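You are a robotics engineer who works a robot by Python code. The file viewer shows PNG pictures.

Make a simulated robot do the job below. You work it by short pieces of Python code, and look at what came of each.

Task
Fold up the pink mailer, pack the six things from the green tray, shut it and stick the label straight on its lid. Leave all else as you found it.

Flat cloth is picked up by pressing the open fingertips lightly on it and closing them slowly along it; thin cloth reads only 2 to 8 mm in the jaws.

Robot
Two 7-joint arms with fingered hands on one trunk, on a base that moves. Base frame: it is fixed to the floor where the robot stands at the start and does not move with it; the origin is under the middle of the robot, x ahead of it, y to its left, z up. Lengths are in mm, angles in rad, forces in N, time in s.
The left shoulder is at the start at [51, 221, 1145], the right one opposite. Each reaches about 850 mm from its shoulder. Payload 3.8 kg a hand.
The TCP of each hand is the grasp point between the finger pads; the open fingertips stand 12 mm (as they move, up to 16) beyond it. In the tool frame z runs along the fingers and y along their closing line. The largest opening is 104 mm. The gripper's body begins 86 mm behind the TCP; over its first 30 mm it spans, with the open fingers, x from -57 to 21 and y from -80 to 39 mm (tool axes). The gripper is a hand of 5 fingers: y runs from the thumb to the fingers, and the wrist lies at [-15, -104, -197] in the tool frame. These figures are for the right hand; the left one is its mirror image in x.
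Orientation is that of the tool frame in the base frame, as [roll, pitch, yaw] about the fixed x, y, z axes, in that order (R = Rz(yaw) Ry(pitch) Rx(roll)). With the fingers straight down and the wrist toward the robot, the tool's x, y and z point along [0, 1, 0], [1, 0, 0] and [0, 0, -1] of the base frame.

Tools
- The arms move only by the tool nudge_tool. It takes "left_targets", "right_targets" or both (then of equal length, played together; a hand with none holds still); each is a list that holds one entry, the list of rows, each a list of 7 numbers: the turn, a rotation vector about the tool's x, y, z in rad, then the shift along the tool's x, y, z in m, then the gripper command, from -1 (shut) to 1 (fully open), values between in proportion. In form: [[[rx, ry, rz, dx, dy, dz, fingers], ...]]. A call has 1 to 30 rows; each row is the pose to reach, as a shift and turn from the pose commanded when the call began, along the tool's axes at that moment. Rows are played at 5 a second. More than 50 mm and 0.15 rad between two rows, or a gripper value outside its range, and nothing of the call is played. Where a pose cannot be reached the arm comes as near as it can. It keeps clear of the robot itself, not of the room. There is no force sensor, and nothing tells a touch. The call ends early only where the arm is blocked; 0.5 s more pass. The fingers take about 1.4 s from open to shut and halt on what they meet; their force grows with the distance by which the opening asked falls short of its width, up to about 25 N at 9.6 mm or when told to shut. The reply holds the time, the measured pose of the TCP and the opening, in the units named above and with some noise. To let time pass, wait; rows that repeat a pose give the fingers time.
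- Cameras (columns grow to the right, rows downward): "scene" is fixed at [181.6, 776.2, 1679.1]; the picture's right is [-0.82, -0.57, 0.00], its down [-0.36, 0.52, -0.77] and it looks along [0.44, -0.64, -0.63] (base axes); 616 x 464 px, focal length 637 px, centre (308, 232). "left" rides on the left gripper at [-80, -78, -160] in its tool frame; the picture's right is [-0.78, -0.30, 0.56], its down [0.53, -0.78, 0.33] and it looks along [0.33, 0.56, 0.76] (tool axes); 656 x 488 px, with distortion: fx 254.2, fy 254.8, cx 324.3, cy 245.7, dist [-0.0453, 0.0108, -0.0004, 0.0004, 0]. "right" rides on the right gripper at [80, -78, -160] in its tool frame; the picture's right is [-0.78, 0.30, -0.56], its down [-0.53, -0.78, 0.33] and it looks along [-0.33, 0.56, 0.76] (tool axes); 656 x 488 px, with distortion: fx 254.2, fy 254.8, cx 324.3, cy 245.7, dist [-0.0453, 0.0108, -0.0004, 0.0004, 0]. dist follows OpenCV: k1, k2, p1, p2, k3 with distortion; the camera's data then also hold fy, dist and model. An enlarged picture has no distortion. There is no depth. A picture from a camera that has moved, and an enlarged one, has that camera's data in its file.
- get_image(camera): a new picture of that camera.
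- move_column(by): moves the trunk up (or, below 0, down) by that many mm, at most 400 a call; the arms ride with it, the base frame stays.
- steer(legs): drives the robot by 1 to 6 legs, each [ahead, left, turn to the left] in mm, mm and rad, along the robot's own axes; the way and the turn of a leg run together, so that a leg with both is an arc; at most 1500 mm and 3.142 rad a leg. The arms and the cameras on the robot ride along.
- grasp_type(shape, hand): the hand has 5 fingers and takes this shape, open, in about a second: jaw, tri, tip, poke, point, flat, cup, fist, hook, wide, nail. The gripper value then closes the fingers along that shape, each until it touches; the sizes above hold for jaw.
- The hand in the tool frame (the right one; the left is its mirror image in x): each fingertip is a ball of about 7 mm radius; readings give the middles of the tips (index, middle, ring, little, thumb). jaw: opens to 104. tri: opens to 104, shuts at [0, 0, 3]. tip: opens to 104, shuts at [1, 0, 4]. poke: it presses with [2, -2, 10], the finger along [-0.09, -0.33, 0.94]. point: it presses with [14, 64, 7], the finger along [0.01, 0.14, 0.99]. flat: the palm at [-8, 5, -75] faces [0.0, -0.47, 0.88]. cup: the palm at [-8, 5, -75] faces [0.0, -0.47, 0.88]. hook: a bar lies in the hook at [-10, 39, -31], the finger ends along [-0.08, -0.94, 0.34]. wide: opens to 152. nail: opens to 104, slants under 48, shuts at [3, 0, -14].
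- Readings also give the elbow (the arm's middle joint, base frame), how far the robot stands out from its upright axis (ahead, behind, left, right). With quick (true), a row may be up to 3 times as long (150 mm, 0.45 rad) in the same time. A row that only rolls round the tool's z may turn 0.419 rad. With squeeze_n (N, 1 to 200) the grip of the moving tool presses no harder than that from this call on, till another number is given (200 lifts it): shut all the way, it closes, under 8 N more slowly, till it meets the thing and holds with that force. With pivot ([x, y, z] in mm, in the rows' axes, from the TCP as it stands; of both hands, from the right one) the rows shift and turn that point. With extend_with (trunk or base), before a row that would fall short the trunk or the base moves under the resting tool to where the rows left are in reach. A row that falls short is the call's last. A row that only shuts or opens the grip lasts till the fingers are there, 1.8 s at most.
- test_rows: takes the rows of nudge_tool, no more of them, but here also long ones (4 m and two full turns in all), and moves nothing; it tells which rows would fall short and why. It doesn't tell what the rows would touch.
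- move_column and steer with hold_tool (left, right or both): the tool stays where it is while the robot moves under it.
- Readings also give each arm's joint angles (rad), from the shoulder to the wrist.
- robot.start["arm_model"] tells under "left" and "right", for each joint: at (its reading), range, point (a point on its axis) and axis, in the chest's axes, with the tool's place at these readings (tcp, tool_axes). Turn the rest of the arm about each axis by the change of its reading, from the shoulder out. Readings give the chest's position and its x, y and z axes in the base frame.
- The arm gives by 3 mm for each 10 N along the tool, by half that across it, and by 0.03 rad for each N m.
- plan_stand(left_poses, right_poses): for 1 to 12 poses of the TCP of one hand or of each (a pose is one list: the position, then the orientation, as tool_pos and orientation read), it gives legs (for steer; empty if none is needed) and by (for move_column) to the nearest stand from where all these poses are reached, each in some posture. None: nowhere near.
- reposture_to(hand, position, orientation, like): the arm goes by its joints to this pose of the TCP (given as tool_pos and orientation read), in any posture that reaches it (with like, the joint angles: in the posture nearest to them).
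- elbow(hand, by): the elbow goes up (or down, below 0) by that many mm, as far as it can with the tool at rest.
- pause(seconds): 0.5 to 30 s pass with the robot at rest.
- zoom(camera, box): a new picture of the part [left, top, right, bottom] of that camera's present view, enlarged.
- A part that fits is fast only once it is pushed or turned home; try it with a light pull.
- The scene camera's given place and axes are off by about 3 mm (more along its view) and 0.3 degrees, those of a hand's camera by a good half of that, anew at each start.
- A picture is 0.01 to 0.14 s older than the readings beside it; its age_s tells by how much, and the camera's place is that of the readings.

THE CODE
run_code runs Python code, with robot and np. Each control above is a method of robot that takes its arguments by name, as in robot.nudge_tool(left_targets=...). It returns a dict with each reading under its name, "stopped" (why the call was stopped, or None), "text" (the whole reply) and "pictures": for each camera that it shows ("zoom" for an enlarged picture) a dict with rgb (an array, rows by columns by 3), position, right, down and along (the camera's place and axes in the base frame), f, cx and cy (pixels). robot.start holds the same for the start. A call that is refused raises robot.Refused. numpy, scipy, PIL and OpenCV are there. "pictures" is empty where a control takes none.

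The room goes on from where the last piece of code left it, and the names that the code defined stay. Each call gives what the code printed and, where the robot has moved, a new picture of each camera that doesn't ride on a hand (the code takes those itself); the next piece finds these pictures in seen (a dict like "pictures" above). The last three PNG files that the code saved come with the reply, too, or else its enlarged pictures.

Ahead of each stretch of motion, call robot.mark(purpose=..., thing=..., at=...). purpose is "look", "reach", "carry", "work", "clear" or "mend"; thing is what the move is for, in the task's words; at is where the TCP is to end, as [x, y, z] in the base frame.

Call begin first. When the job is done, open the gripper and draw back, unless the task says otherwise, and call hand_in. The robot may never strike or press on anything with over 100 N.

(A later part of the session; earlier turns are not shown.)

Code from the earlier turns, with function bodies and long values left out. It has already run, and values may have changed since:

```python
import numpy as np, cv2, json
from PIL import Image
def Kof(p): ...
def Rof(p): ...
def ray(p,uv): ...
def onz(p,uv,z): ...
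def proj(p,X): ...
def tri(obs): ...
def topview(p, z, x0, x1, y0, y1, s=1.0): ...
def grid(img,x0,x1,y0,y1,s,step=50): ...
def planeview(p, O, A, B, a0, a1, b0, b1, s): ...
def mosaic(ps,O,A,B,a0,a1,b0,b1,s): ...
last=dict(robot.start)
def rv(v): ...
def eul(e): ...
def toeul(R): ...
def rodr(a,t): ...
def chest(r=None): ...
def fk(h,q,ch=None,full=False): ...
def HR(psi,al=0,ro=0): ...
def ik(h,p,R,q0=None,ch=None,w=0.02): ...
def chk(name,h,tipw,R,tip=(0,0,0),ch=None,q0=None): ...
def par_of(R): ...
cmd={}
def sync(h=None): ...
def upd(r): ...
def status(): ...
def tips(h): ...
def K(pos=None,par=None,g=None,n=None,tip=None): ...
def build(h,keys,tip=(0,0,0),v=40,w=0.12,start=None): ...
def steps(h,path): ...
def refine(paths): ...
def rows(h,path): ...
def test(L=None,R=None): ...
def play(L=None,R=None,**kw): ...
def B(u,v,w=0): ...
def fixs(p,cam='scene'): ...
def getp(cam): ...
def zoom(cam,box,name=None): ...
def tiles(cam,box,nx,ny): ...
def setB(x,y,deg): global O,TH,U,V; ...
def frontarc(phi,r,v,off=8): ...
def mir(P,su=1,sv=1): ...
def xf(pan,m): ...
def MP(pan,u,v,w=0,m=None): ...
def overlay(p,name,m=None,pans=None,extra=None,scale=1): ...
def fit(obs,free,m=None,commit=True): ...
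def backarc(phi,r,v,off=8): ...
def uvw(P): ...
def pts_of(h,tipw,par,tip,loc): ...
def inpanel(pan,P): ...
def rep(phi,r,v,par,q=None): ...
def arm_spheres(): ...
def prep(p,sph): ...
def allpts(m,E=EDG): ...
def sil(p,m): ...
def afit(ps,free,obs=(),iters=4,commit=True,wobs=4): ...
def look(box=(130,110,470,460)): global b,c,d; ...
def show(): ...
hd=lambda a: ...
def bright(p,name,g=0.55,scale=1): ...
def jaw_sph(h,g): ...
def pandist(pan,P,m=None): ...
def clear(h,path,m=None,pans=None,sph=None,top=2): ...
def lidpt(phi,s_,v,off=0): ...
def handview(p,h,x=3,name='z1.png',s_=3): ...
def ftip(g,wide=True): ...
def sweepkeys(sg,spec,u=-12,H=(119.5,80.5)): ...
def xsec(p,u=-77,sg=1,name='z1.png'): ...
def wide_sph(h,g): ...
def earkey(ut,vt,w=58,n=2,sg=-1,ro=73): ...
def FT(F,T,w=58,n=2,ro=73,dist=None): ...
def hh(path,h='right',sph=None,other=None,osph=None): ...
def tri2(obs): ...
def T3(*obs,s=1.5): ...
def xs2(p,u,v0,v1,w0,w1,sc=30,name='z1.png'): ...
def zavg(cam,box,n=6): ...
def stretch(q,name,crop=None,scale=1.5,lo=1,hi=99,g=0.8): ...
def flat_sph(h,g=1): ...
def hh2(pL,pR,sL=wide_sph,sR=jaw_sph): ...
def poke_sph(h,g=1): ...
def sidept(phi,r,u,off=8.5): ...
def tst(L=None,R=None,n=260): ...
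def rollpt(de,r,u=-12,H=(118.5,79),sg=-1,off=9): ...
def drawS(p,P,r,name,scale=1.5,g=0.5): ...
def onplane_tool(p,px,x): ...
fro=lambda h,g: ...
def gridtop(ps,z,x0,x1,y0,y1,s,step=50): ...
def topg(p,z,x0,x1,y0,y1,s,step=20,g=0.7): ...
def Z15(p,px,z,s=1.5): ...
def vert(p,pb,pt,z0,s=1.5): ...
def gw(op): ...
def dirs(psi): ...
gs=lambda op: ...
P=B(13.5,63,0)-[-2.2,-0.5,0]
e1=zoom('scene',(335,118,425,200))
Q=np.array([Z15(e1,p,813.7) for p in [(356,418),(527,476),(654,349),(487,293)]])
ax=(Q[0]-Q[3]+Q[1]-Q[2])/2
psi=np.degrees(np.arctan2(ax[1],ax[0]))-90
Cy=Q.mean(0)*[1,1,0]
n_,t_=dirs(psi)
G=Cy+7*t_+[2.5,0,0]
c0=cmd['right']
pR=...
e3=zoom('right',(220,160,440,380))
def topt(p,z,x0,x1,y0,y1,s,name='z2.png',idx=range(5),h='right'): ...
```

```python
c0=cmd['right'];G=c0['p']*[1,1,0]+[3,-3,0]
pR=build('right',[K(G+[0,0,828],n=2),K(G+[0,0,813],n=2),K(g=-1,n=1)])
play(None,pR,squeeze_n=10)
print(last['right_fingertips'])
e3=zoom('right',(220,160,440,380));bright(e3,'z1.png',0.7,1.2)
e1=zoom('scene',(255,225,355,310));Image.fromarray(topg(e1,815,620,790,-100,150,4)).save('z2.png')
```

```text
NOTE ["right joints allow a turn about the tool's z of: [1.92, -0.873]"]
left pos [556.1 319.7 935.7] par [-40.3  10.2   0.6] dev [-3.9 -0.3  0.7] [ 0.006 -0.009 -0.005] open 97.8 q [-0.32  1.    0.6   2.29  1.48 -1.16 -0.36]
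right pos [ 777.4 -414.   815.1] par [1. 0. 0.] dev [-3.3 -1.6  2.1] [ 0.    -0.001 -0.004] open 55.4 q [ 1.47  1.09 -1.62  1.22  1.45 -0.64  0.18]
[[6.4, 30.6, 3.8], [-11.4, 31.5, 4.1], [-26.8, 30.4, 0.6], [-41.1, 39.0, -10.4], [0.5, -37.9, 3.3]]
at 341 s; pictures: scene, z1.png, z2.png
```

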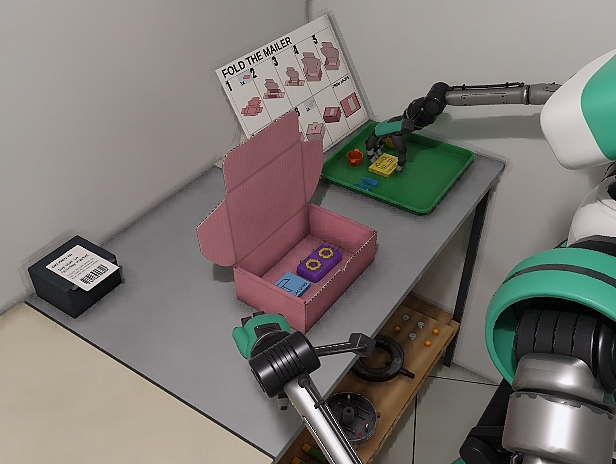

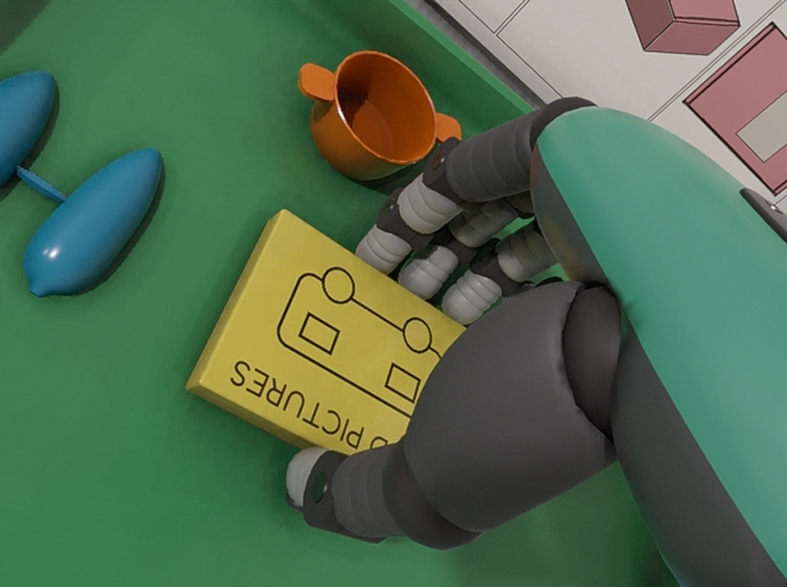

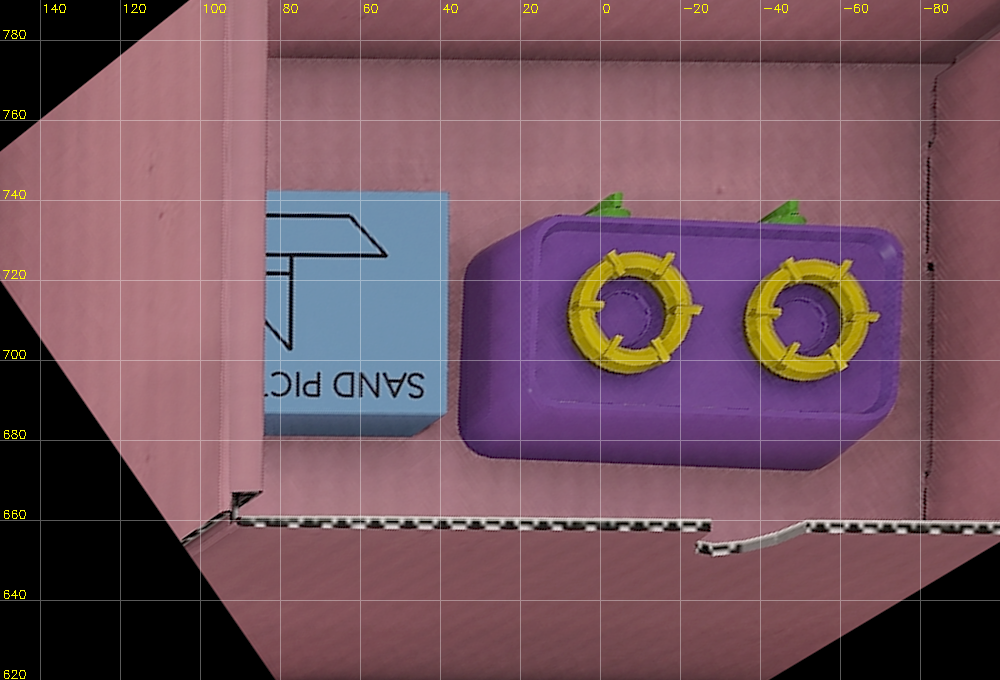

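```python
c0=cmd['right'];P=np.array([717.5,81,0])
pR=build('right',[K(c0['p']+[-1,0,18],n=1),K(c0['p']+[-14,35,72],n=2),K((712,-200,922),(0,0,0),n=5),K((P[0]-8,P[1]-55,924),n=6),K((P[0],P[1],882),n=2),K((P[0],P[1],840),n=2),K((P[0],P[1],825),n=2)])
print(tst(None,pR));clear('right',pR[5:],sph=gs(62),top=1)
robot.mark(purpose='carry',thing='yellow card pack',at=list(map(float,pR[-1]['p'])))
play(None,pR)
e3=zoom('right',(200,160,460,420));bright(e3,'z1.png',0.7,1.2)
print(last['right_fingertips'])
e1=zoom('scene',(335,118,425,200));bright(e1,'z2.png',0.6,1.5)
```

```text
every row is in reach
0 [  30. -302.  110.] [(104, 'flR', 'f0mid')] low 903 f1tip
1 [  19. -262.  115.] [(68, 'flR', 'f0mid')] low 908 f1tip
2 [  13. -224.  117.] [(35, 'flR', 'f0mid')] low 910 f1tip
3 [  12. -186.  118.] [(18, 'flR', 'f0mid')] low 911 f1tip
4 [  11. -147.  118.] [(19, 'flR', 'f2mid')] low 912 f1tip
5 [  11. -107.  118.] [(20, 'flR', 'f3mid')] low 912 f1tip
6 [ 10. -68. 119.] [(22, 'flR', 'f3mid')] low 912 f1tip
7 [ 10. -31. 119.] [(23, 'lid', 'f3mid')] low 912 f1tip
8 [  9.   2. 119.] [(23, 'lid', 'f3mid')] low 912 f1tip
9 [ 13.  37. 103.] [(18, 'lid', 'f3mid')] low 897 f1tip
10 [17. 57. 77.] [(11, 'lid', 'f3mid')] low 870 f1tip
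11 [17. 57. 54.] [(9, 'lid', 'f3mid')] low 847 f1tip
12 [17. 57. 35.] [(7, 'back', 'f3mid')] low 828 f1tip
13 [17. 57. 25.] [(6, 'back', 'f3mid')] low 818 f1tip
14 [17. 57. 20.] [(6, 'back', 'f3mid')] low 814 f1tip
NOTE ["right joints allow a turn about the tool's z of: [1.222, -2.094]"]
left pos [556.2 319.8 935.5] par [-40.3  10.2   0.6] dev [-3.8 -0.2  0.5] [ 0.006 -0.009 -0.005] open 97.8 q [-0.32  1.    0.6   2.29  1.48 -1.16 -0.36]
right pos [714.7  78.7 827.5] par [-0.3 -0.  -0.2] dev [-2.8 -2.3  2.5] [-0.004  0.001 -0.005] open 0.0 q [ 1.56  0.22 -1.72  1.48  0.78 -1.24  1.46]
[[6.2, 3.8, 3.5], [-9.9, 1.9, 3.7], [-27.3, 3.9, -0.3], [-41.5, 5.9, -11.6], [-1.5, -3.3, 2.2]]
at 345 s; pictures: scene, z1.png, z2.png
```

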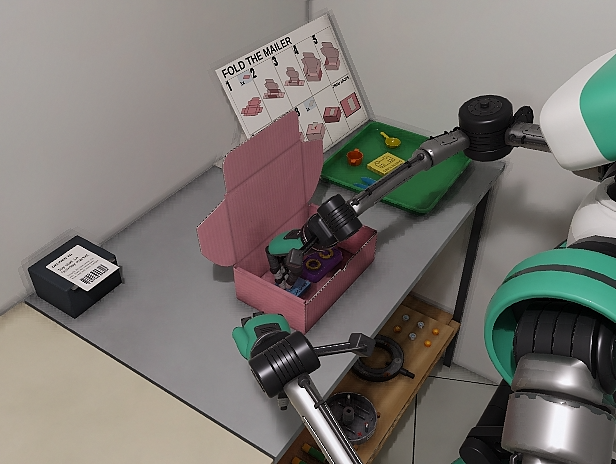

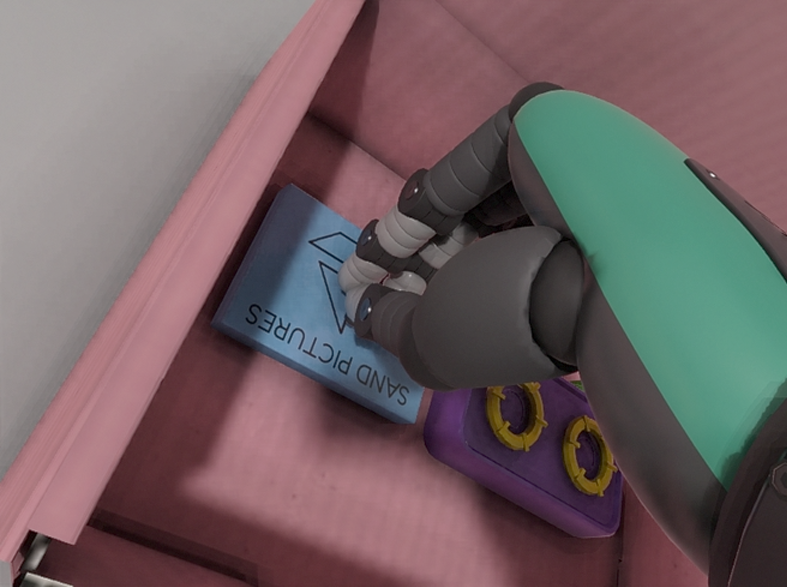

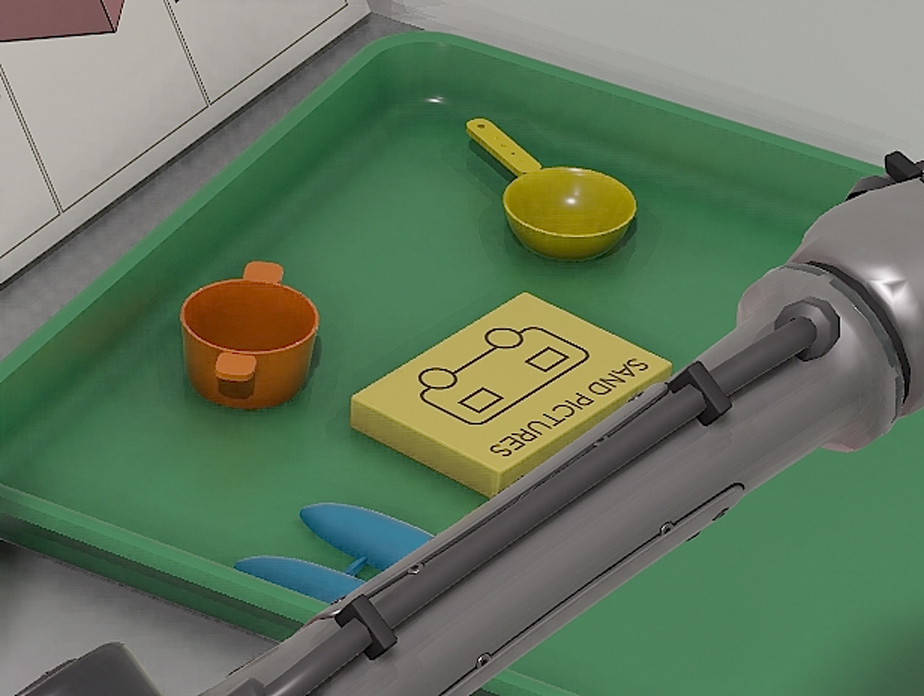

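```python
Q=np.array([Z15(e1,p,813.7) for p in [(351,396),(499,470),(671,364),(527,293)]]);print(Q.round(1))
ax=(Q[0]-Q[3]+Q[1]-Q[2])/2;psi=np.degrees(np.arctan2(ax[1],ax[0]))-90;Cy=Q.mean(0)*[1,1,0];print(Cy,psi)
n_,t_=dirs(psi);G=Cy+2*t_+[3.3,1.6,0]+1*n_
c0=cmd['right']
pR=build('right',[K(c0['p']+[-3,0,42],g=-0.6,n=2),K(c0['p']+[-10,-25,95],g=gw(60),n=2),K((712,-170,922),g=gw(68),n=6),K(G+[-10,45,900],(psi,0,0),n=5),K(G+[0,0,848],g=gw(68),n=2)])
print(tst(None,pR))
robot.mark(purpose='mend',thing='yellow card pack',at=list(map(float,G+[0,0,815])))
play(None,pR)
e3=zoom('right',(220,160,440,380));topt(e3,813.7,710,850,-480,-340,5)
e1=zoom('scene',(355,135,425,187));topt(e1,813.7,710,850,-480,-340,5,'z1.png');print(tips('right').round(1))
```

```text
[[ 808.9 -384.8  813.7]
 [ 755.  -375.8  813.7]
 [ 740.6 -452.4  813.7]
 [ 794.  -462.4  813.7]]
[ 774.648 -418.857    0.   ] -10.757161589894139
every row is in reach
NOTE ["right joints allow a turn about the tool's z of: [1.745, -1.047]"]
left pos [556.4 319.4 935.8] par [-40.3  10.2   0.6] dev [-3.6 -0.6  0.8] [ 0.006 -0.009 -0.005] open 97.8 q [-0.32  1.    0.6   2.29  1.48 -1.16 -0.36]
right pos [ 775.2 -416.7  851.1] par [-10.8  -0.2   0.3] dev [-4.1 -1.2  3.1] [ 0.007  0.002 -0.001] open 68.9 q [ 1.58  1.13 -1.67  1.33  1.24 -0.77  0.56]
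[[ 816.9 -418.5  846.3]
 [ 813.2 -435.1  847.3]
 [ 810.9 -452.1  851.2]
 [ 809.  -466.8  864.1]
 [ 734.5 -408.9  848.7]]
at 349 s; pictures: scene, z2.png, z1.png
```

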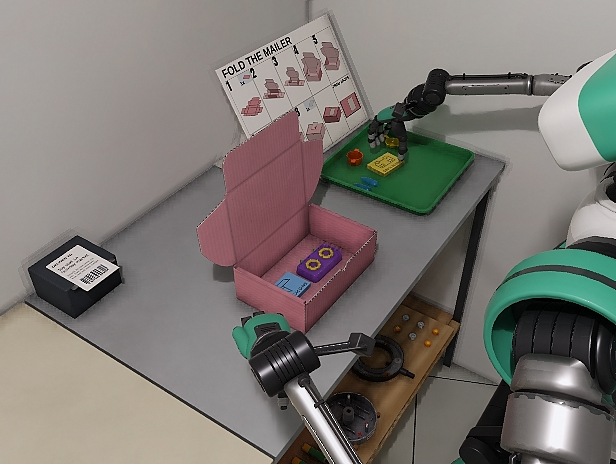

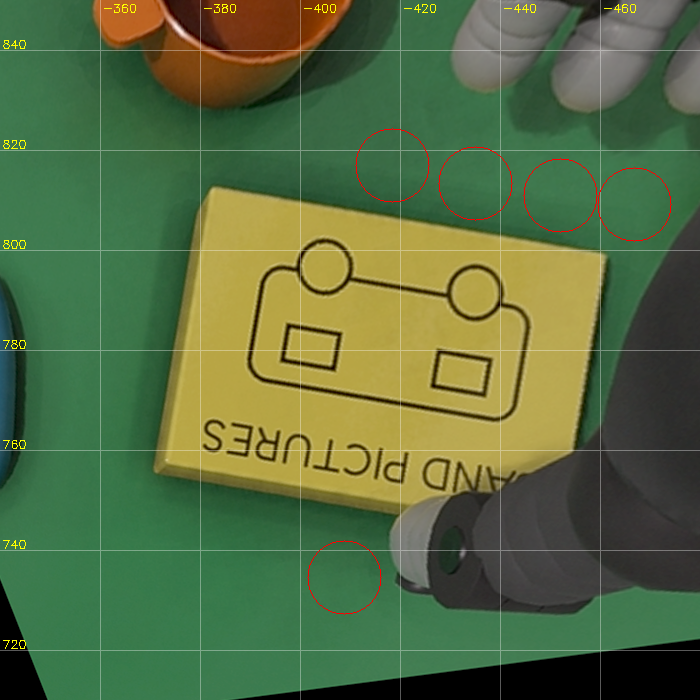

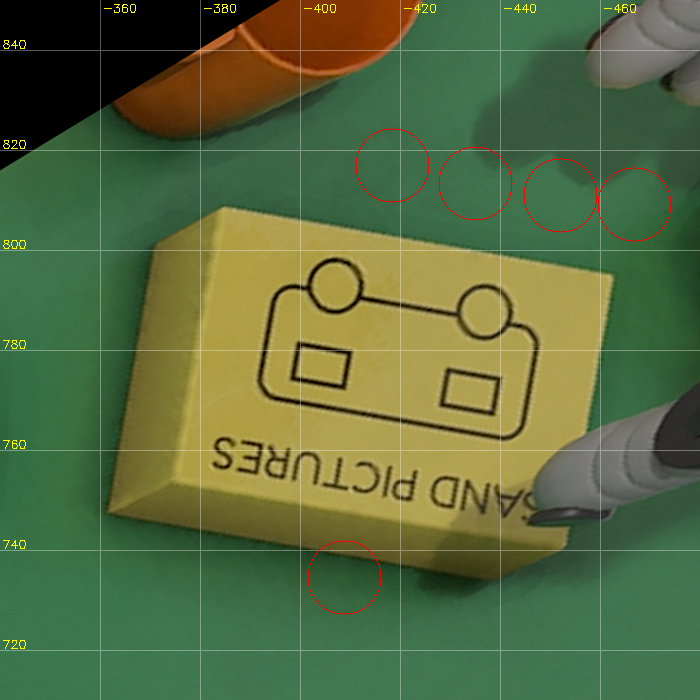

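```python
c0=cmd['right'];G=c0['p']*[1,1,0]+[1,-1,0]
pR=build('right',[K(G+[0,0,825],n=2),K(G+[0,0,810.5],(psi,-1,0),n=2),K(g=-1,n=1),K(n=4)])
play(None,pR,squeeze_n=10)
print(last['right_fingertips'])
if 40<last['right_opening']<54:
    robot.mark(purpose='carry',thing='yellow card pack',at=[717.5,81,826])
    play(None,build('right',[K(G+[0,0,820],n=1),K(G+[-2,3,840],n=1)]))
    print(last['right_fingertips'])
e3=zoom('right',(220,160,440,380));bright(e3,'z1.png',0.7,1.2)
```

```text
NOTE ["right joints allow a turn about the tool's z of: [1.571, -1.047]"]
left pos [556.2 320.6 935.4] par [-40.3  10.2   0.6] dev [-3.8  0.6  0.4] [ 0.006 -0.009 -0.005] open 97.8 q [-0.32  1.    0.6   2.29  1.48 -1.16 -0.36]
right pos [ 778.9 -417.2  814.7] par [-11.   -0.6   0.1] dev [-1.4 -0.7  4.2] [ 0.001 -0.007 -0.005] open 50.8 q [ 1.52  1.08 -1.67  1.26  1.23 -0.7   0.56]
[[5.5, 32.7, 3.4], [-10.3, 33.5, 3.8], [-28.1, 32.3, -0.2], [-42.0, 29.3, -12.3], [0.3, -33.8, 3.0]]
NOTE ["right joints allow a turn about the tool's z of: [1.745, -1.047]"]
left pos [556.4 320.5 935.5] par [-40.3  10.2   0.6] dev [-3.6  0.5  0.5] [ 0.006 -0.009 -0.005] open 97.8 q [-0.32  1.    0.6   2.29  1.48 -1.16 -0.36]
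right pos [ 773.8 -413.5  841.7] par [-10.9  -1.1  -0.1] dev [-4.5 -0.   1.7] [-0.001  0.001 -0.003] open 50.0 q [ 1.56  1.12 -1.64  1.32  1.23 -0.78  0.57]
[[5.7, 30.9, 3.6], [-11.2, 32.0, 2.2], [-28.8, 32.4, -0.2], [-42.0, 28.4, -11.7], [0.4, -34.9, 3.5]]
at 353 s; pictures: scene, z1.png
```

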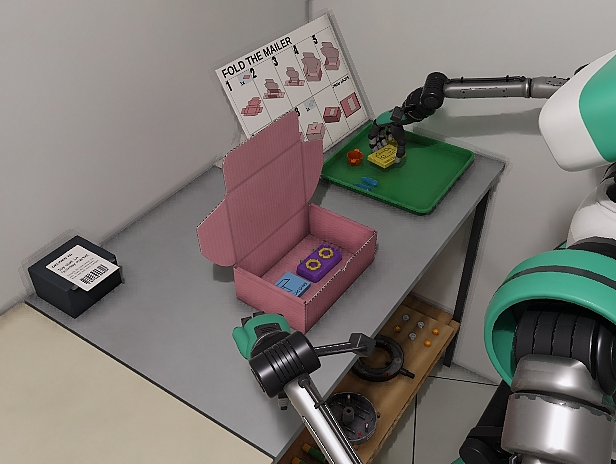

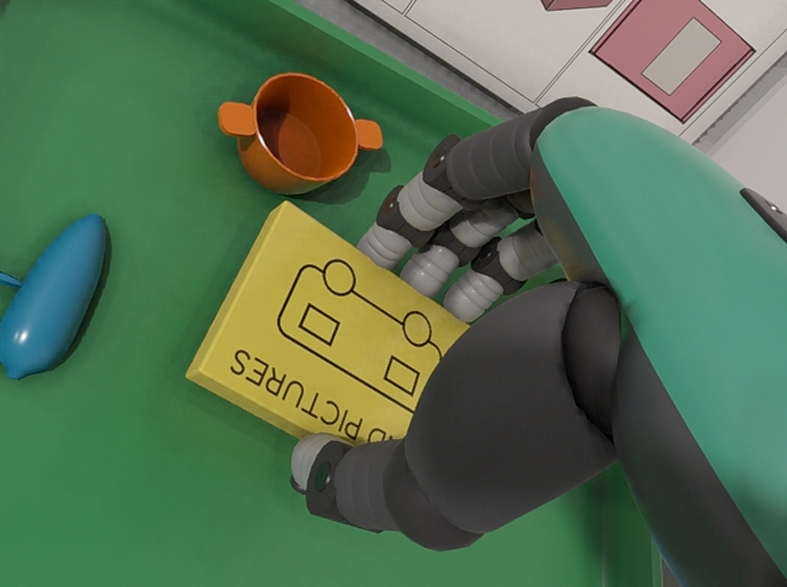

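```python
c0=cmd['right'];P=np.array([718.5,82,0])
pR=build('right',[K(c0['p']+[-14,38,48],(-9,-1,0),n=2),K((712,-200,922),(-3,-1,0),n=5),K((P[0]-8,P[1]-55,924),(0,-1,0),n=6),K((P[0],P[1],882),n=2),K((P[0],P[1],840),n=2),K((P[0],P[1],823.5),n=2)])
print(tst(None,pR))
play(None,pR)
e3=zoom('right',(200,160,460,420));bright(e3,'z1.png',0.7,1.2)
print(last['right_fingertips'])
e1=zoom('scene',(335,118,425,200));bright(e1,'z2.png',0.6,1.5)
```

```text
every row is in reach
NOTE ["right joints allow a turn about the tool's z of: [1.222, -1.92]"]
left pos [556.5 320.3 935.4] par [-40.3  10.2   0.6] dev [-3.5  0.3  0.4] [ 0.006 -0.009 -0.005] open 97.8 q [-0.32  1.    0.6   2.29  1.48 -1.16 -0.36]
right pos [716.3  82.2 826.7] par [-0.1 -1.   0.1] dev [-2.2  0.2  3.2] [ 0.001 -0.001 -0.002] open 49.8 q [ 1.55  0.22 -1.71  1.44  0.79 -1.23  1.43]
[[5.7, 30.9, 3.6], [-10.6, 32.8, 3.7], [-28.1, 32.1, 0.5], [-42.0, 28.4, -11.7], [0.5, -34.4, 3.5]]
at 357 s; pictures: scene, z1.png, z2.png
```

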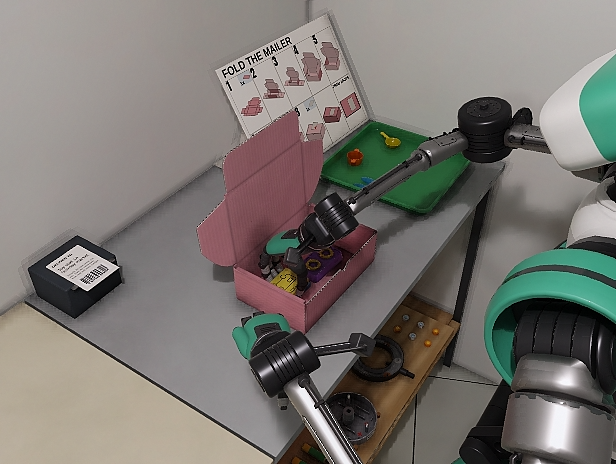

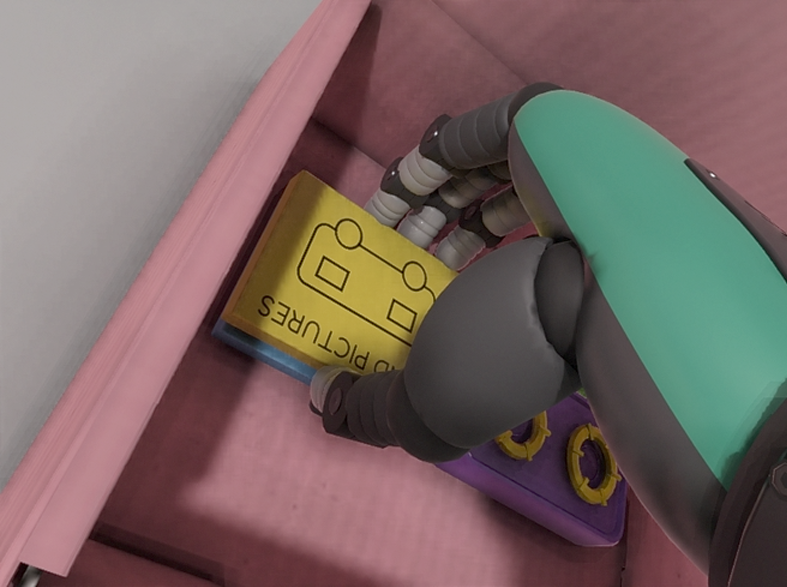

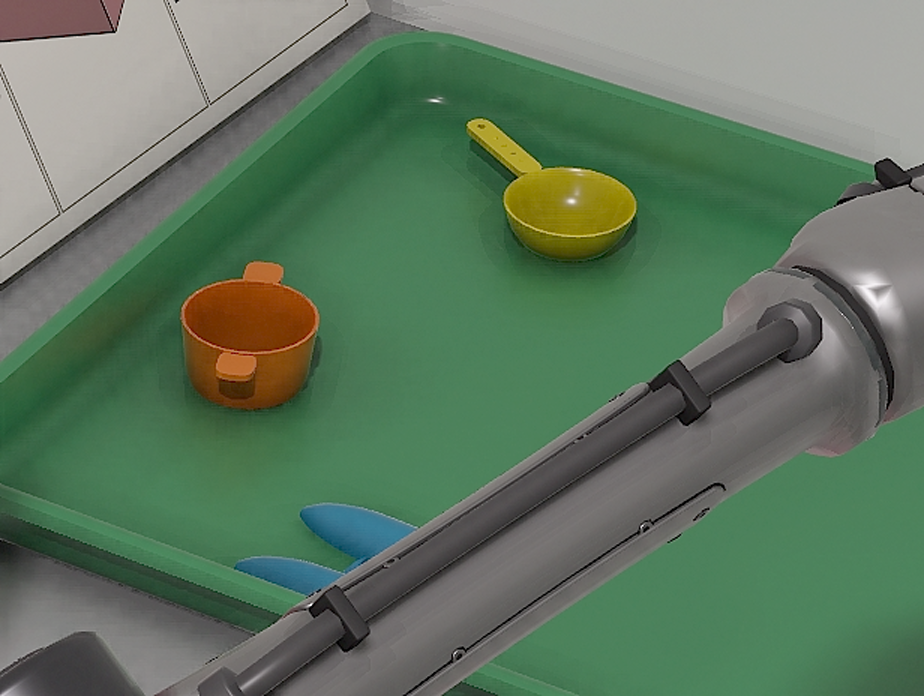

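```python
c0=cmd['right'];G=np.array([774,-317,0])
pR=build('right',[K(c0['p']+[-1.5,0,0.5],g=gw(64),n=2),K(c0['p']+[-3,0,40],n=2),K(c0['p']+[-10,-25,95],(0,0,0),n=2),K((712,-170,922),n=6),K(G+[-12,25,895],n=4),K(G+[0,0,858],g=gw(75),n=2)])
print(tst(None,pR))
robot.mark(purpose='reach',thing='blue twin-float toy',at=list(map(float,G+[0,0,815])))
play(None,pR)
upd(robot.grasp_type(shape='tip',hand='right'));cmd['right']['g']=1
print(last['right_fingertips'],last['right_opening'])
e3=zoom('right',(220,160,440,380));topt(e3,812.5,710,850,-390,-250,5,idx=(0,4));bright(e3,'z3.png',0.7,1.2)
e1=zoom('scene',(335,155,405,207));topt(e1,812.5,710,850,-390,-250,5,'z1.png',idx=(0,4));print(tips('right').round(1))
```

```text
every row is in reach
NOTE ["right joints allow a turn about the tool's z of: [2.094, -1.396]"]
left pos [555.7 320.8 935.1] par [-40.3  10.2   0.6] dev [-4.3  0.8  0.1] [ 0.006 -0.009 -0.005] open 97.8 q [-0.32  1.    0.59  2.28  1.48 -1.15 -0.37]
right pos [ 771.9 -319.   860.3] par [-0.2 -0.2  0.2] dev [-2.1 -2.   2.3] [ 0.003  0.004 -0.004] open 74.4 q [ 1.58  1.08 -1.64  1.51  1.17 -0.81  0.6 ]
[[0.2, 57.9, 3.9], [-8.9, -4.0, -46.2], [-25.5, -7.6, -49.2], [-36.7, -8.3, -55.3], [-0.2, -60.4, 0.8]] 103.0
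[[ 829.  -319.6  856.4]
 [ 767.1 -328.5  906.6]
 [ 763.5 -345.1  909.6]
 [ 762.7 -356.3  915.7]
 [ 710.7 -319.6  859.7]]
at 363 s; pictures: scene, z2.png, z3.png, z1.png
```

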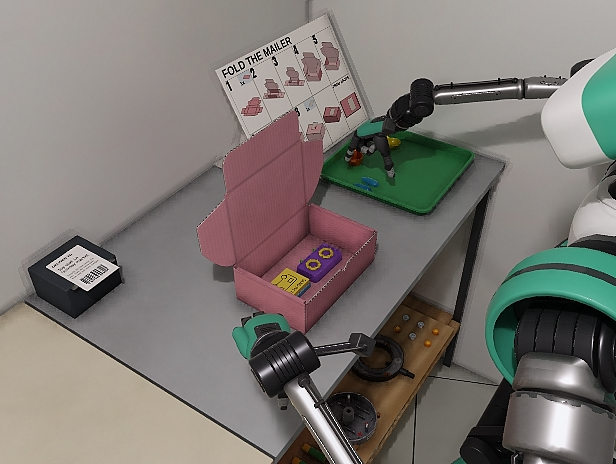

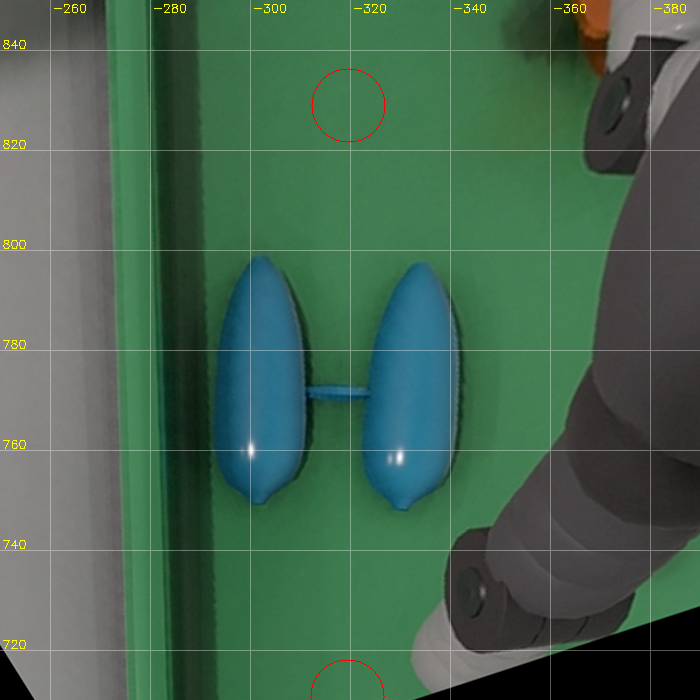

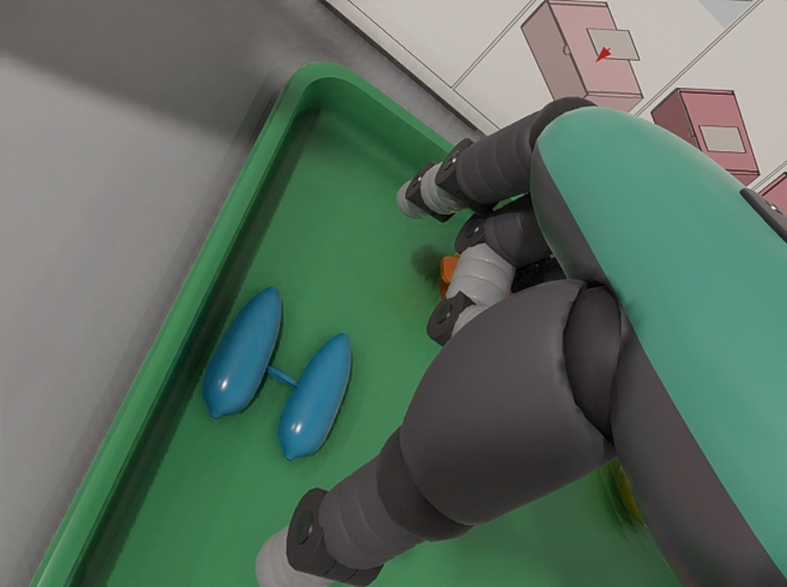

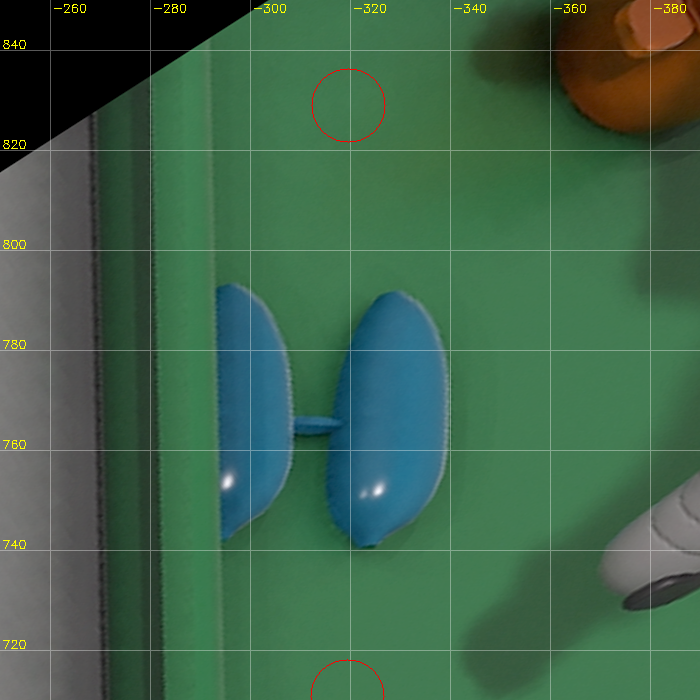

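```python
def gt(op): return op/52-1
G=np.array([773.5,-316,0])
pR=build('right',[K(G+[0,0,835],(-1.5,-1,0),g=gt(68),n=2),K(G+[0,0,811],g=gt(68),n=3),K(g=-1,n=1),K(n=5)])
play(None,pR,squeeze_n=6)
print(last['right_fingertips'])
e3=zoom('right',(220,160,440,380));bright(e3,'z1.png',0.7,1.2)
```

```text
NOTE ["right joints allow a turn about the tool's z of: [1.92, -1.222]"]
left pos [555.2 321.2 935.3] par [-40.3  10.2   0.6] dev [-4.8  1.2  0.3] [ 0.006 -0.009 -0.005] open 97.8 q [-0.32  1.    0.59  2.28  1.48 -1.15 -0.37]
right pos [ 771.1 -316.9  814.3] par [-1.4 -0.9  0.2] dev [-2.4 -0.9  3.3] [ 0.003 -0.002  0.001] open 0.0 q [ 1.5   1.04 -1.66  1.44  1.11 -0.74  0.66]
[[1.6, 1.8, 4.0], [-9.3, -2.9, -55.8], [-25.0, -6.2, -62.9], [-35.6, -6.7, -68.0], [-0.2, -5.5, 1.7]]
at 369 s; pictures: scene, z1.png
```

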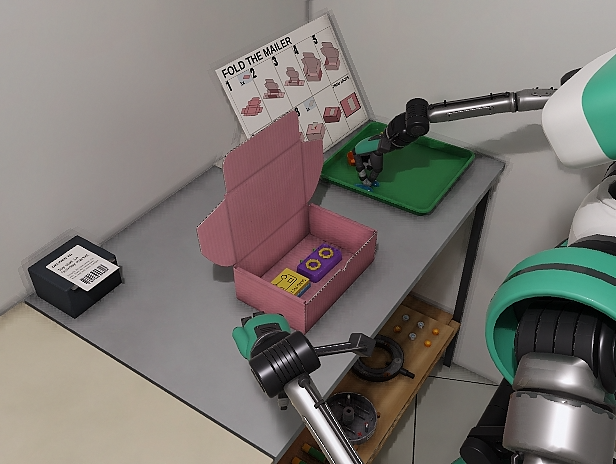

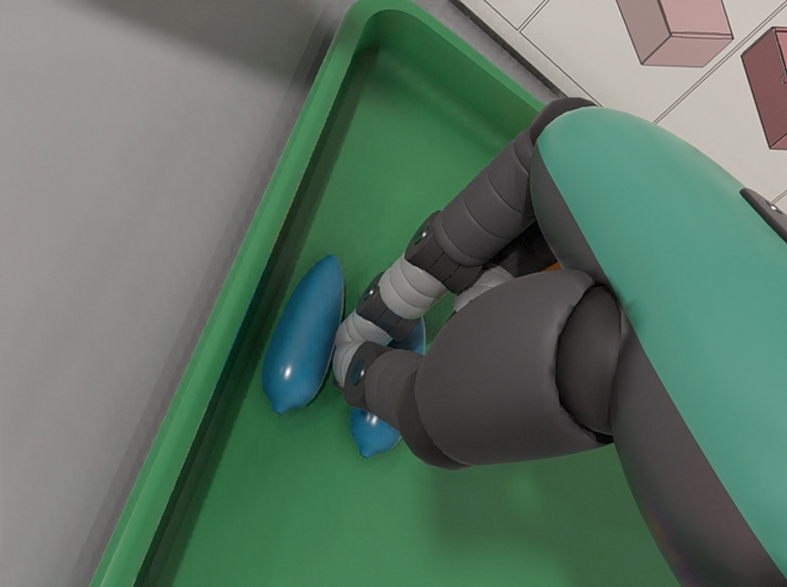

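```python
robot.mark(purpose='carry',thing='blue twin-float toy',at=list(map(float,B(-40,45,10))))
play(None,build('right',[K(G+[0,0,818],n=1),K(G+[0,0,827],n=1),K(G+[0,0,838],n=1)]))
print(last['right_fingertips'])
e3=zoom('right',(220,160,440,380));bright(e3,'z1.png',0.7,1.2)
e1=zoom('scene',(335,155,405,207));bright(e1,'z2.png',0.6,1.2)
```

```text
NOTE ["right joints allow a turn about the tool's z of: [2.094, -1.396]"]
left pos [555.5 321.1 935.3] par [-40.3  10.2   0.6] dev [-4.5  1.1  0.3] [ 0.006 -0.009 -0.005] open 97.8 q [-0.32  1.    0.6   2.29  1.48 -1.16 -0.36]
right pos [ 770.1 -318.1  841.3] par [-1.4 -1.   0.2] dev [-3.4 -2.1  3.3] [0.003 0.    0.001] open 0.0 q [ 1.57  1.06 -1.67  1.48  1.14 -0.79  0.65]
[[2.1, 2.4, 3.9], [-8.8, -3.2, -58.4], [-25.7, -5.1, -65.1], [-36.9, -5.2, -70.2], [-0.5, -6.0, 1.9]]
at 370 s; pictures: scene, z1.png, z2.png
```

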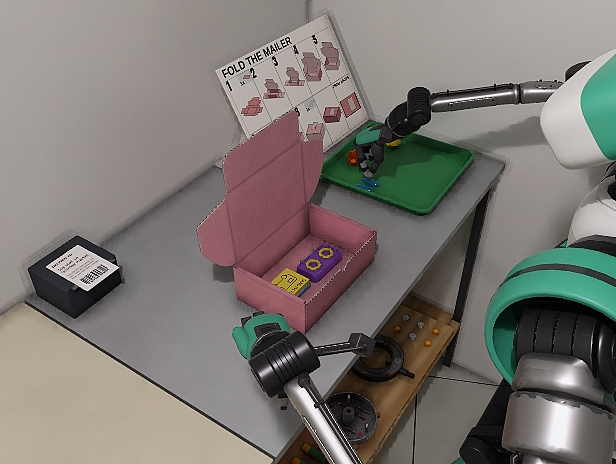

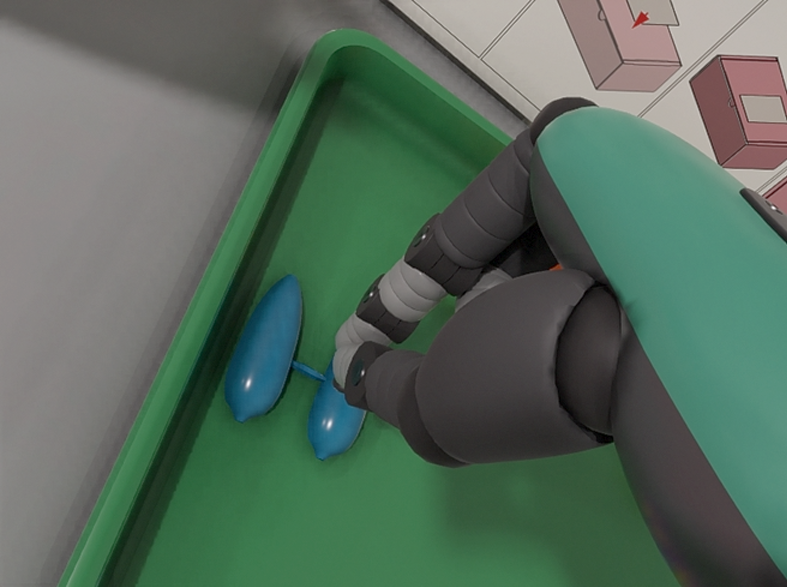

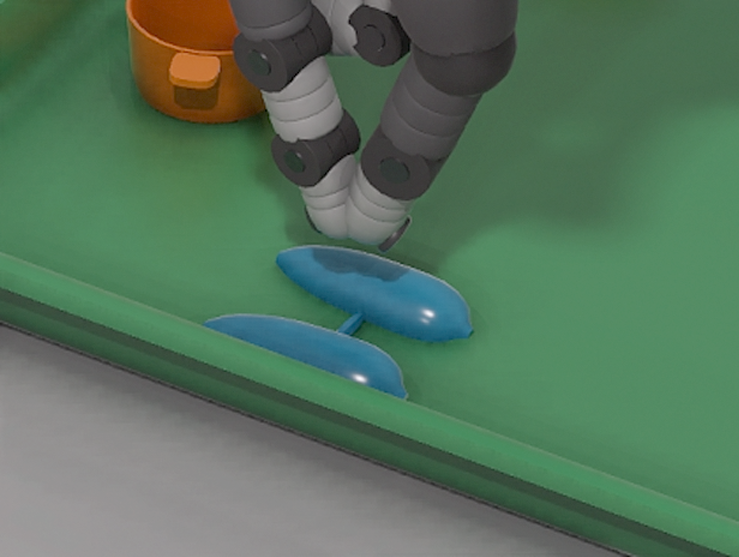

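```python
robot.mark(purpose='mend',thing='blue twin-float toy',at=[771,-317,803])
r=robot.grasp_type(shape='nail',hand='right');upd(r);cmd['right']['g']=1;print(r['text'][-700:])
play(None,build('right',[K(G+[0,0,826],(-1.5,0,0),g=gt(18),n=4),K(n=3)]))
print(last['right_fingertips'],last['right_opening'])
e3=zoom('right',(255,240,365,340));bright(e3,'z1.png',0.7,1.5)
e1=zoom('scene',(345,160,395,197));bright(e1,'z2.png',0.6,1.5)
topt(e3,808,735,815,-355,-275,8,'z3.png',idx=(0,4));print(tips('right').round(1))
```

```text
oint angles: [-0.325, 0.995, 0.595, 2.286, 1.478, -1.154, -0.367]
left_elbow: [158.5, 499.3, 1007.1]
right_tool_pos: [770.1, -317.9, 841.0]
right_orientation: [-3.122, -0.003, 1.544]
right_opening: 96.1
right_shape: nail
right_fingertips: [[0.5, 52.5, 3.4], [-9.4, -4.2, -48.1], [-25.4, -6.5, -58.6], [-35.1, -7.5, -62.6], [0.0, -57.3, 2.5]]
right_joint angles: [1.564, 1.061, -1.674, 1.484, 1.145, -0.791, 0.649]
right_elbow: [369.6, -437.4, 1120.4]
trunk travel left (down, up): [-223.0, 233.0]
robot x, y, heading: [150.8, 25.5, -0.003]
stands out: [682.0, 343.0, 550.0, 526.0]
chest position: [162.6, 24.0, 1152.0]
chest axes: [[0.9899, -0.0001, -0.142], [0.0001, 1.0, 0.0], [0.142, 0.0, 0.9899]]
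NOTE ["right joints allow a turn about the tool's z of: [2.094, -1.396]"]
left pos [555.4 321.  935.2] par [-40.3  10.2   0.6] dev [-4.6  1.   0.2] [ 0.006 -0.009 -0.005] open 97.8 q [-0.32  1.    0.59  2.29  1.48 -1.15 -0.37]
right pos [ 771.8 -316.9  828.2] par [-1.5 -0.4  0.1] dev [-1.7 -0.9  2.2] [ 0.001  0.007 -0.001] open 21.4 q [ 1.54  1.06 -1.68  1.48  1.11 -0.76  0.68]
[[2.4, 17.0, -14.7], [-8.2, -4.0, -46.8], [-25.0, -6.9, -56.6], [-36.1, -8.3, -62.7], [1.7, -19.0, -14.7]] 21.4
[[ 789.  -315.   842.8]
 [ 767.9 -325.   875. ]
 [ 764.6 -341.8  884.8]
 [ 762.9 -352.8  890.9]
 [ 752.9 -314.7  843. ]]
at 373 s; pictures: scene, z1.png, z2.png, z3.png
```

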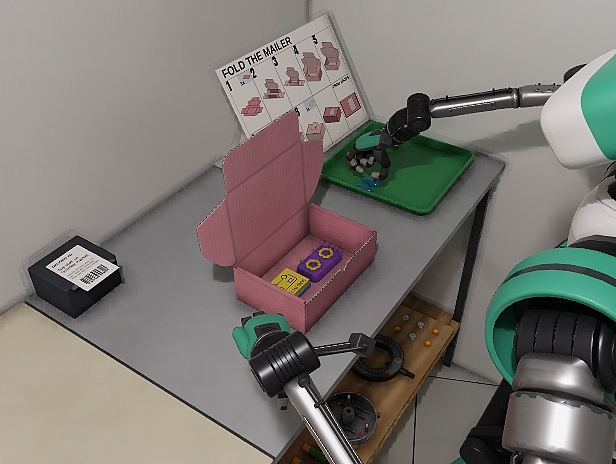

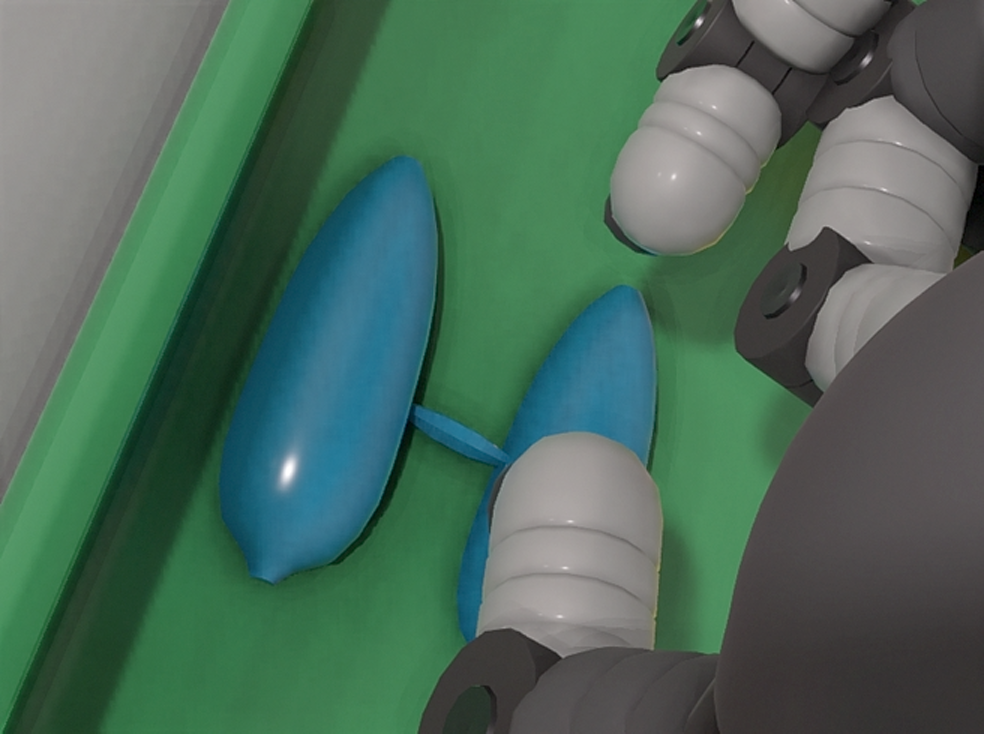

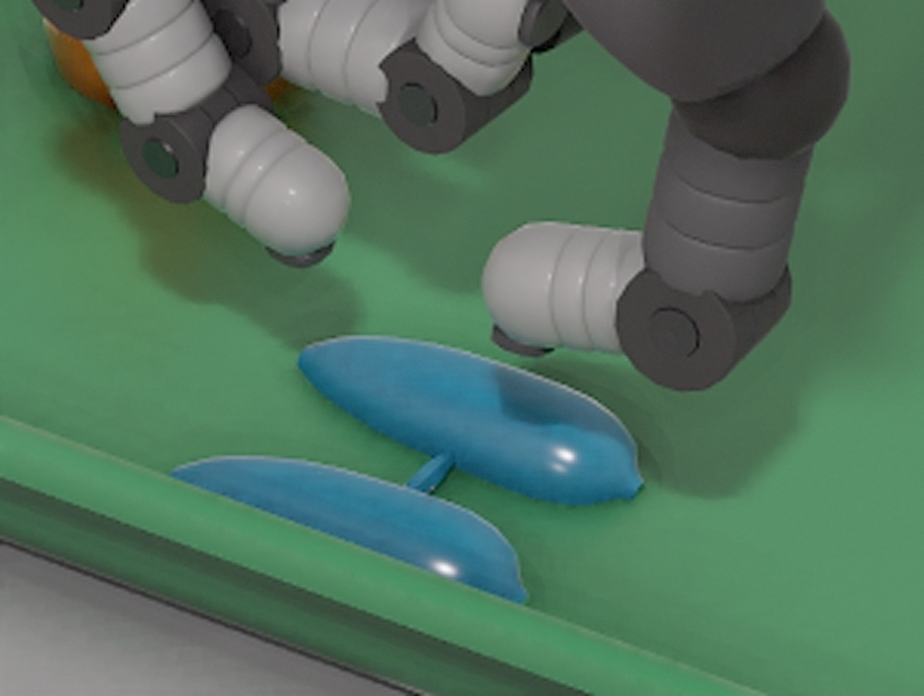

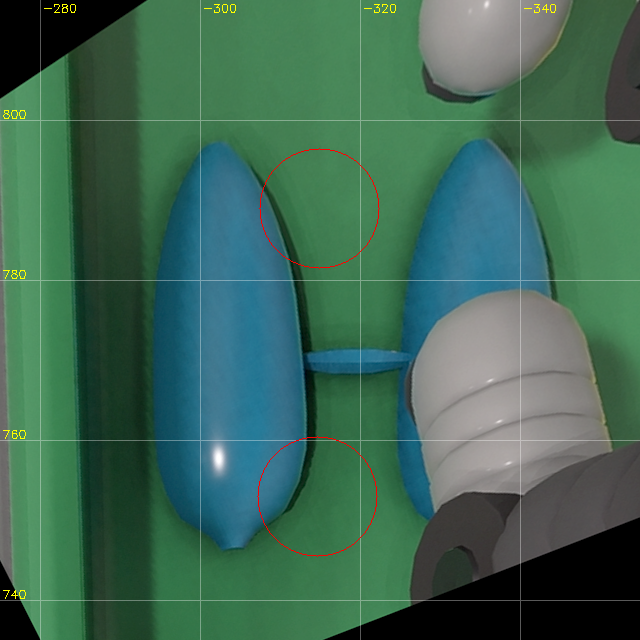

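```python
G=np.array([772.5,-319.3,0])
pR=build('right',[K(G+[0,0,808],n=2),K(G+[0,0,795.5],n=3)])
play(None,pR)
print(last['right_fingertips'])
play(None,build('right',[K(g=-1,n=1),K(n=4)]),squeeze_n=5)
print(last['right_fingertips'])
e3=zoom('right',(255,240,365,340));bright(e3,'z1.png',0.7,1.2)
robot.mark(purpose='carry',thing='blue twin-float toy',at=list(map(float,B(-40,45,0))))
play(None,build('right',[K(G+[0,0,803],n=1),K(G+[0,0,811],n=1),K(G+[0,0,819],n=1),K(G+[0,0,827],n=1)]))
print(last['right_fingertips'])
e3=zoom('right',(255,240,365,340));bright(e3,'z2.png',0.7,1.2)
e1=zoom('scene',(345,155,395,197));bright(e1,'z3.png',0.6,1.2)
```

```text
NOTE ["right joints allow a turn about the tool's z of: [1.92, -1.222]"]
left pos [555.4 321.  935.2] par [-40.3  10.2   0.6] dev [-4.6  1.   0.2] [ 0.006 -0.009 -0.005] open 97.8 q [-0.32  1.    0.59  2.29  1.48 -1.15 -0.37]
right pos [ 770.8 -320.6  798.7] par [-1.5 -0.4  0.1] dev [-1.7 -1.3  3.2] [ 0.001  0.007 -0.001] open 18.7 q [ 1.48  1.03 -1.68  1.43  1.08 -0.7   0.69]
[[2.4, 17.0, -14.7], [-8.2, -4.0, -46.8], [-25.0, -6.9, -56.6], [-36.1, -8.3, -62.7], [2.0, -17.1, -15.2]]
NOTE ["right joints allow a turn about the tool's z of: [1.92, -1.222]"]
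left pos [555.3 321.1 935.2] par [-40.3  10.2   0.6] dev [-4.7  1.1  0.2] [ 0.006 -0.009 -0.005] open 97.8 q [-0.32  1.    0.59  2.29  1.48 -1.15 -0.37]
right pos [ 770.6 -320.3  799.2] par [-1.5 -0.4  0. ] dev [-1.9 -1.   3.7] [0.    0.007 0.   ] open 0.2 q [ 1.48  1.03 -1.68  1.44  1.08 -0.7   0.69]
[[4.2, 3.5, -13.4], [-8.2, -4.4, -54.0], [-25.0, -5.9, -61.4], [-36.3, -7.1, -67.0], [2.1, -7.8, -15.0]]
NOTE ["right joints allow a turn about the tool's z of: [2.094, -1.396]"]
left pos [555.3 321.1 935.3] par [-40.3  10.2   0.6] dev [-4.7  1.1  0.3] [ 0.006 -0.009 -0.005] open 97.8 q [-0.32  1.    0.59  2.29  1.48 -1.15 -0.37]
right pos [ 769.9 -321.   828.7] par [-1.5 -0.4  0. ] dev [-2.6 -1.7  1.7] [0.    0.007 0.   ] open 0.2 q [ 1.52  1.07 -1.65  1.48  1.11 -0.76  0.66]
[[5.2, 3.3, -14.6], [-8.2, -2.8, -56.5], [-25.3, -4.6, -63.9], [-36.7, -5.6, -69.8], [3.6, -7.7, -15.2]]
at 378 s; pictures: scene, z1.png, z2.png, z3.png
```

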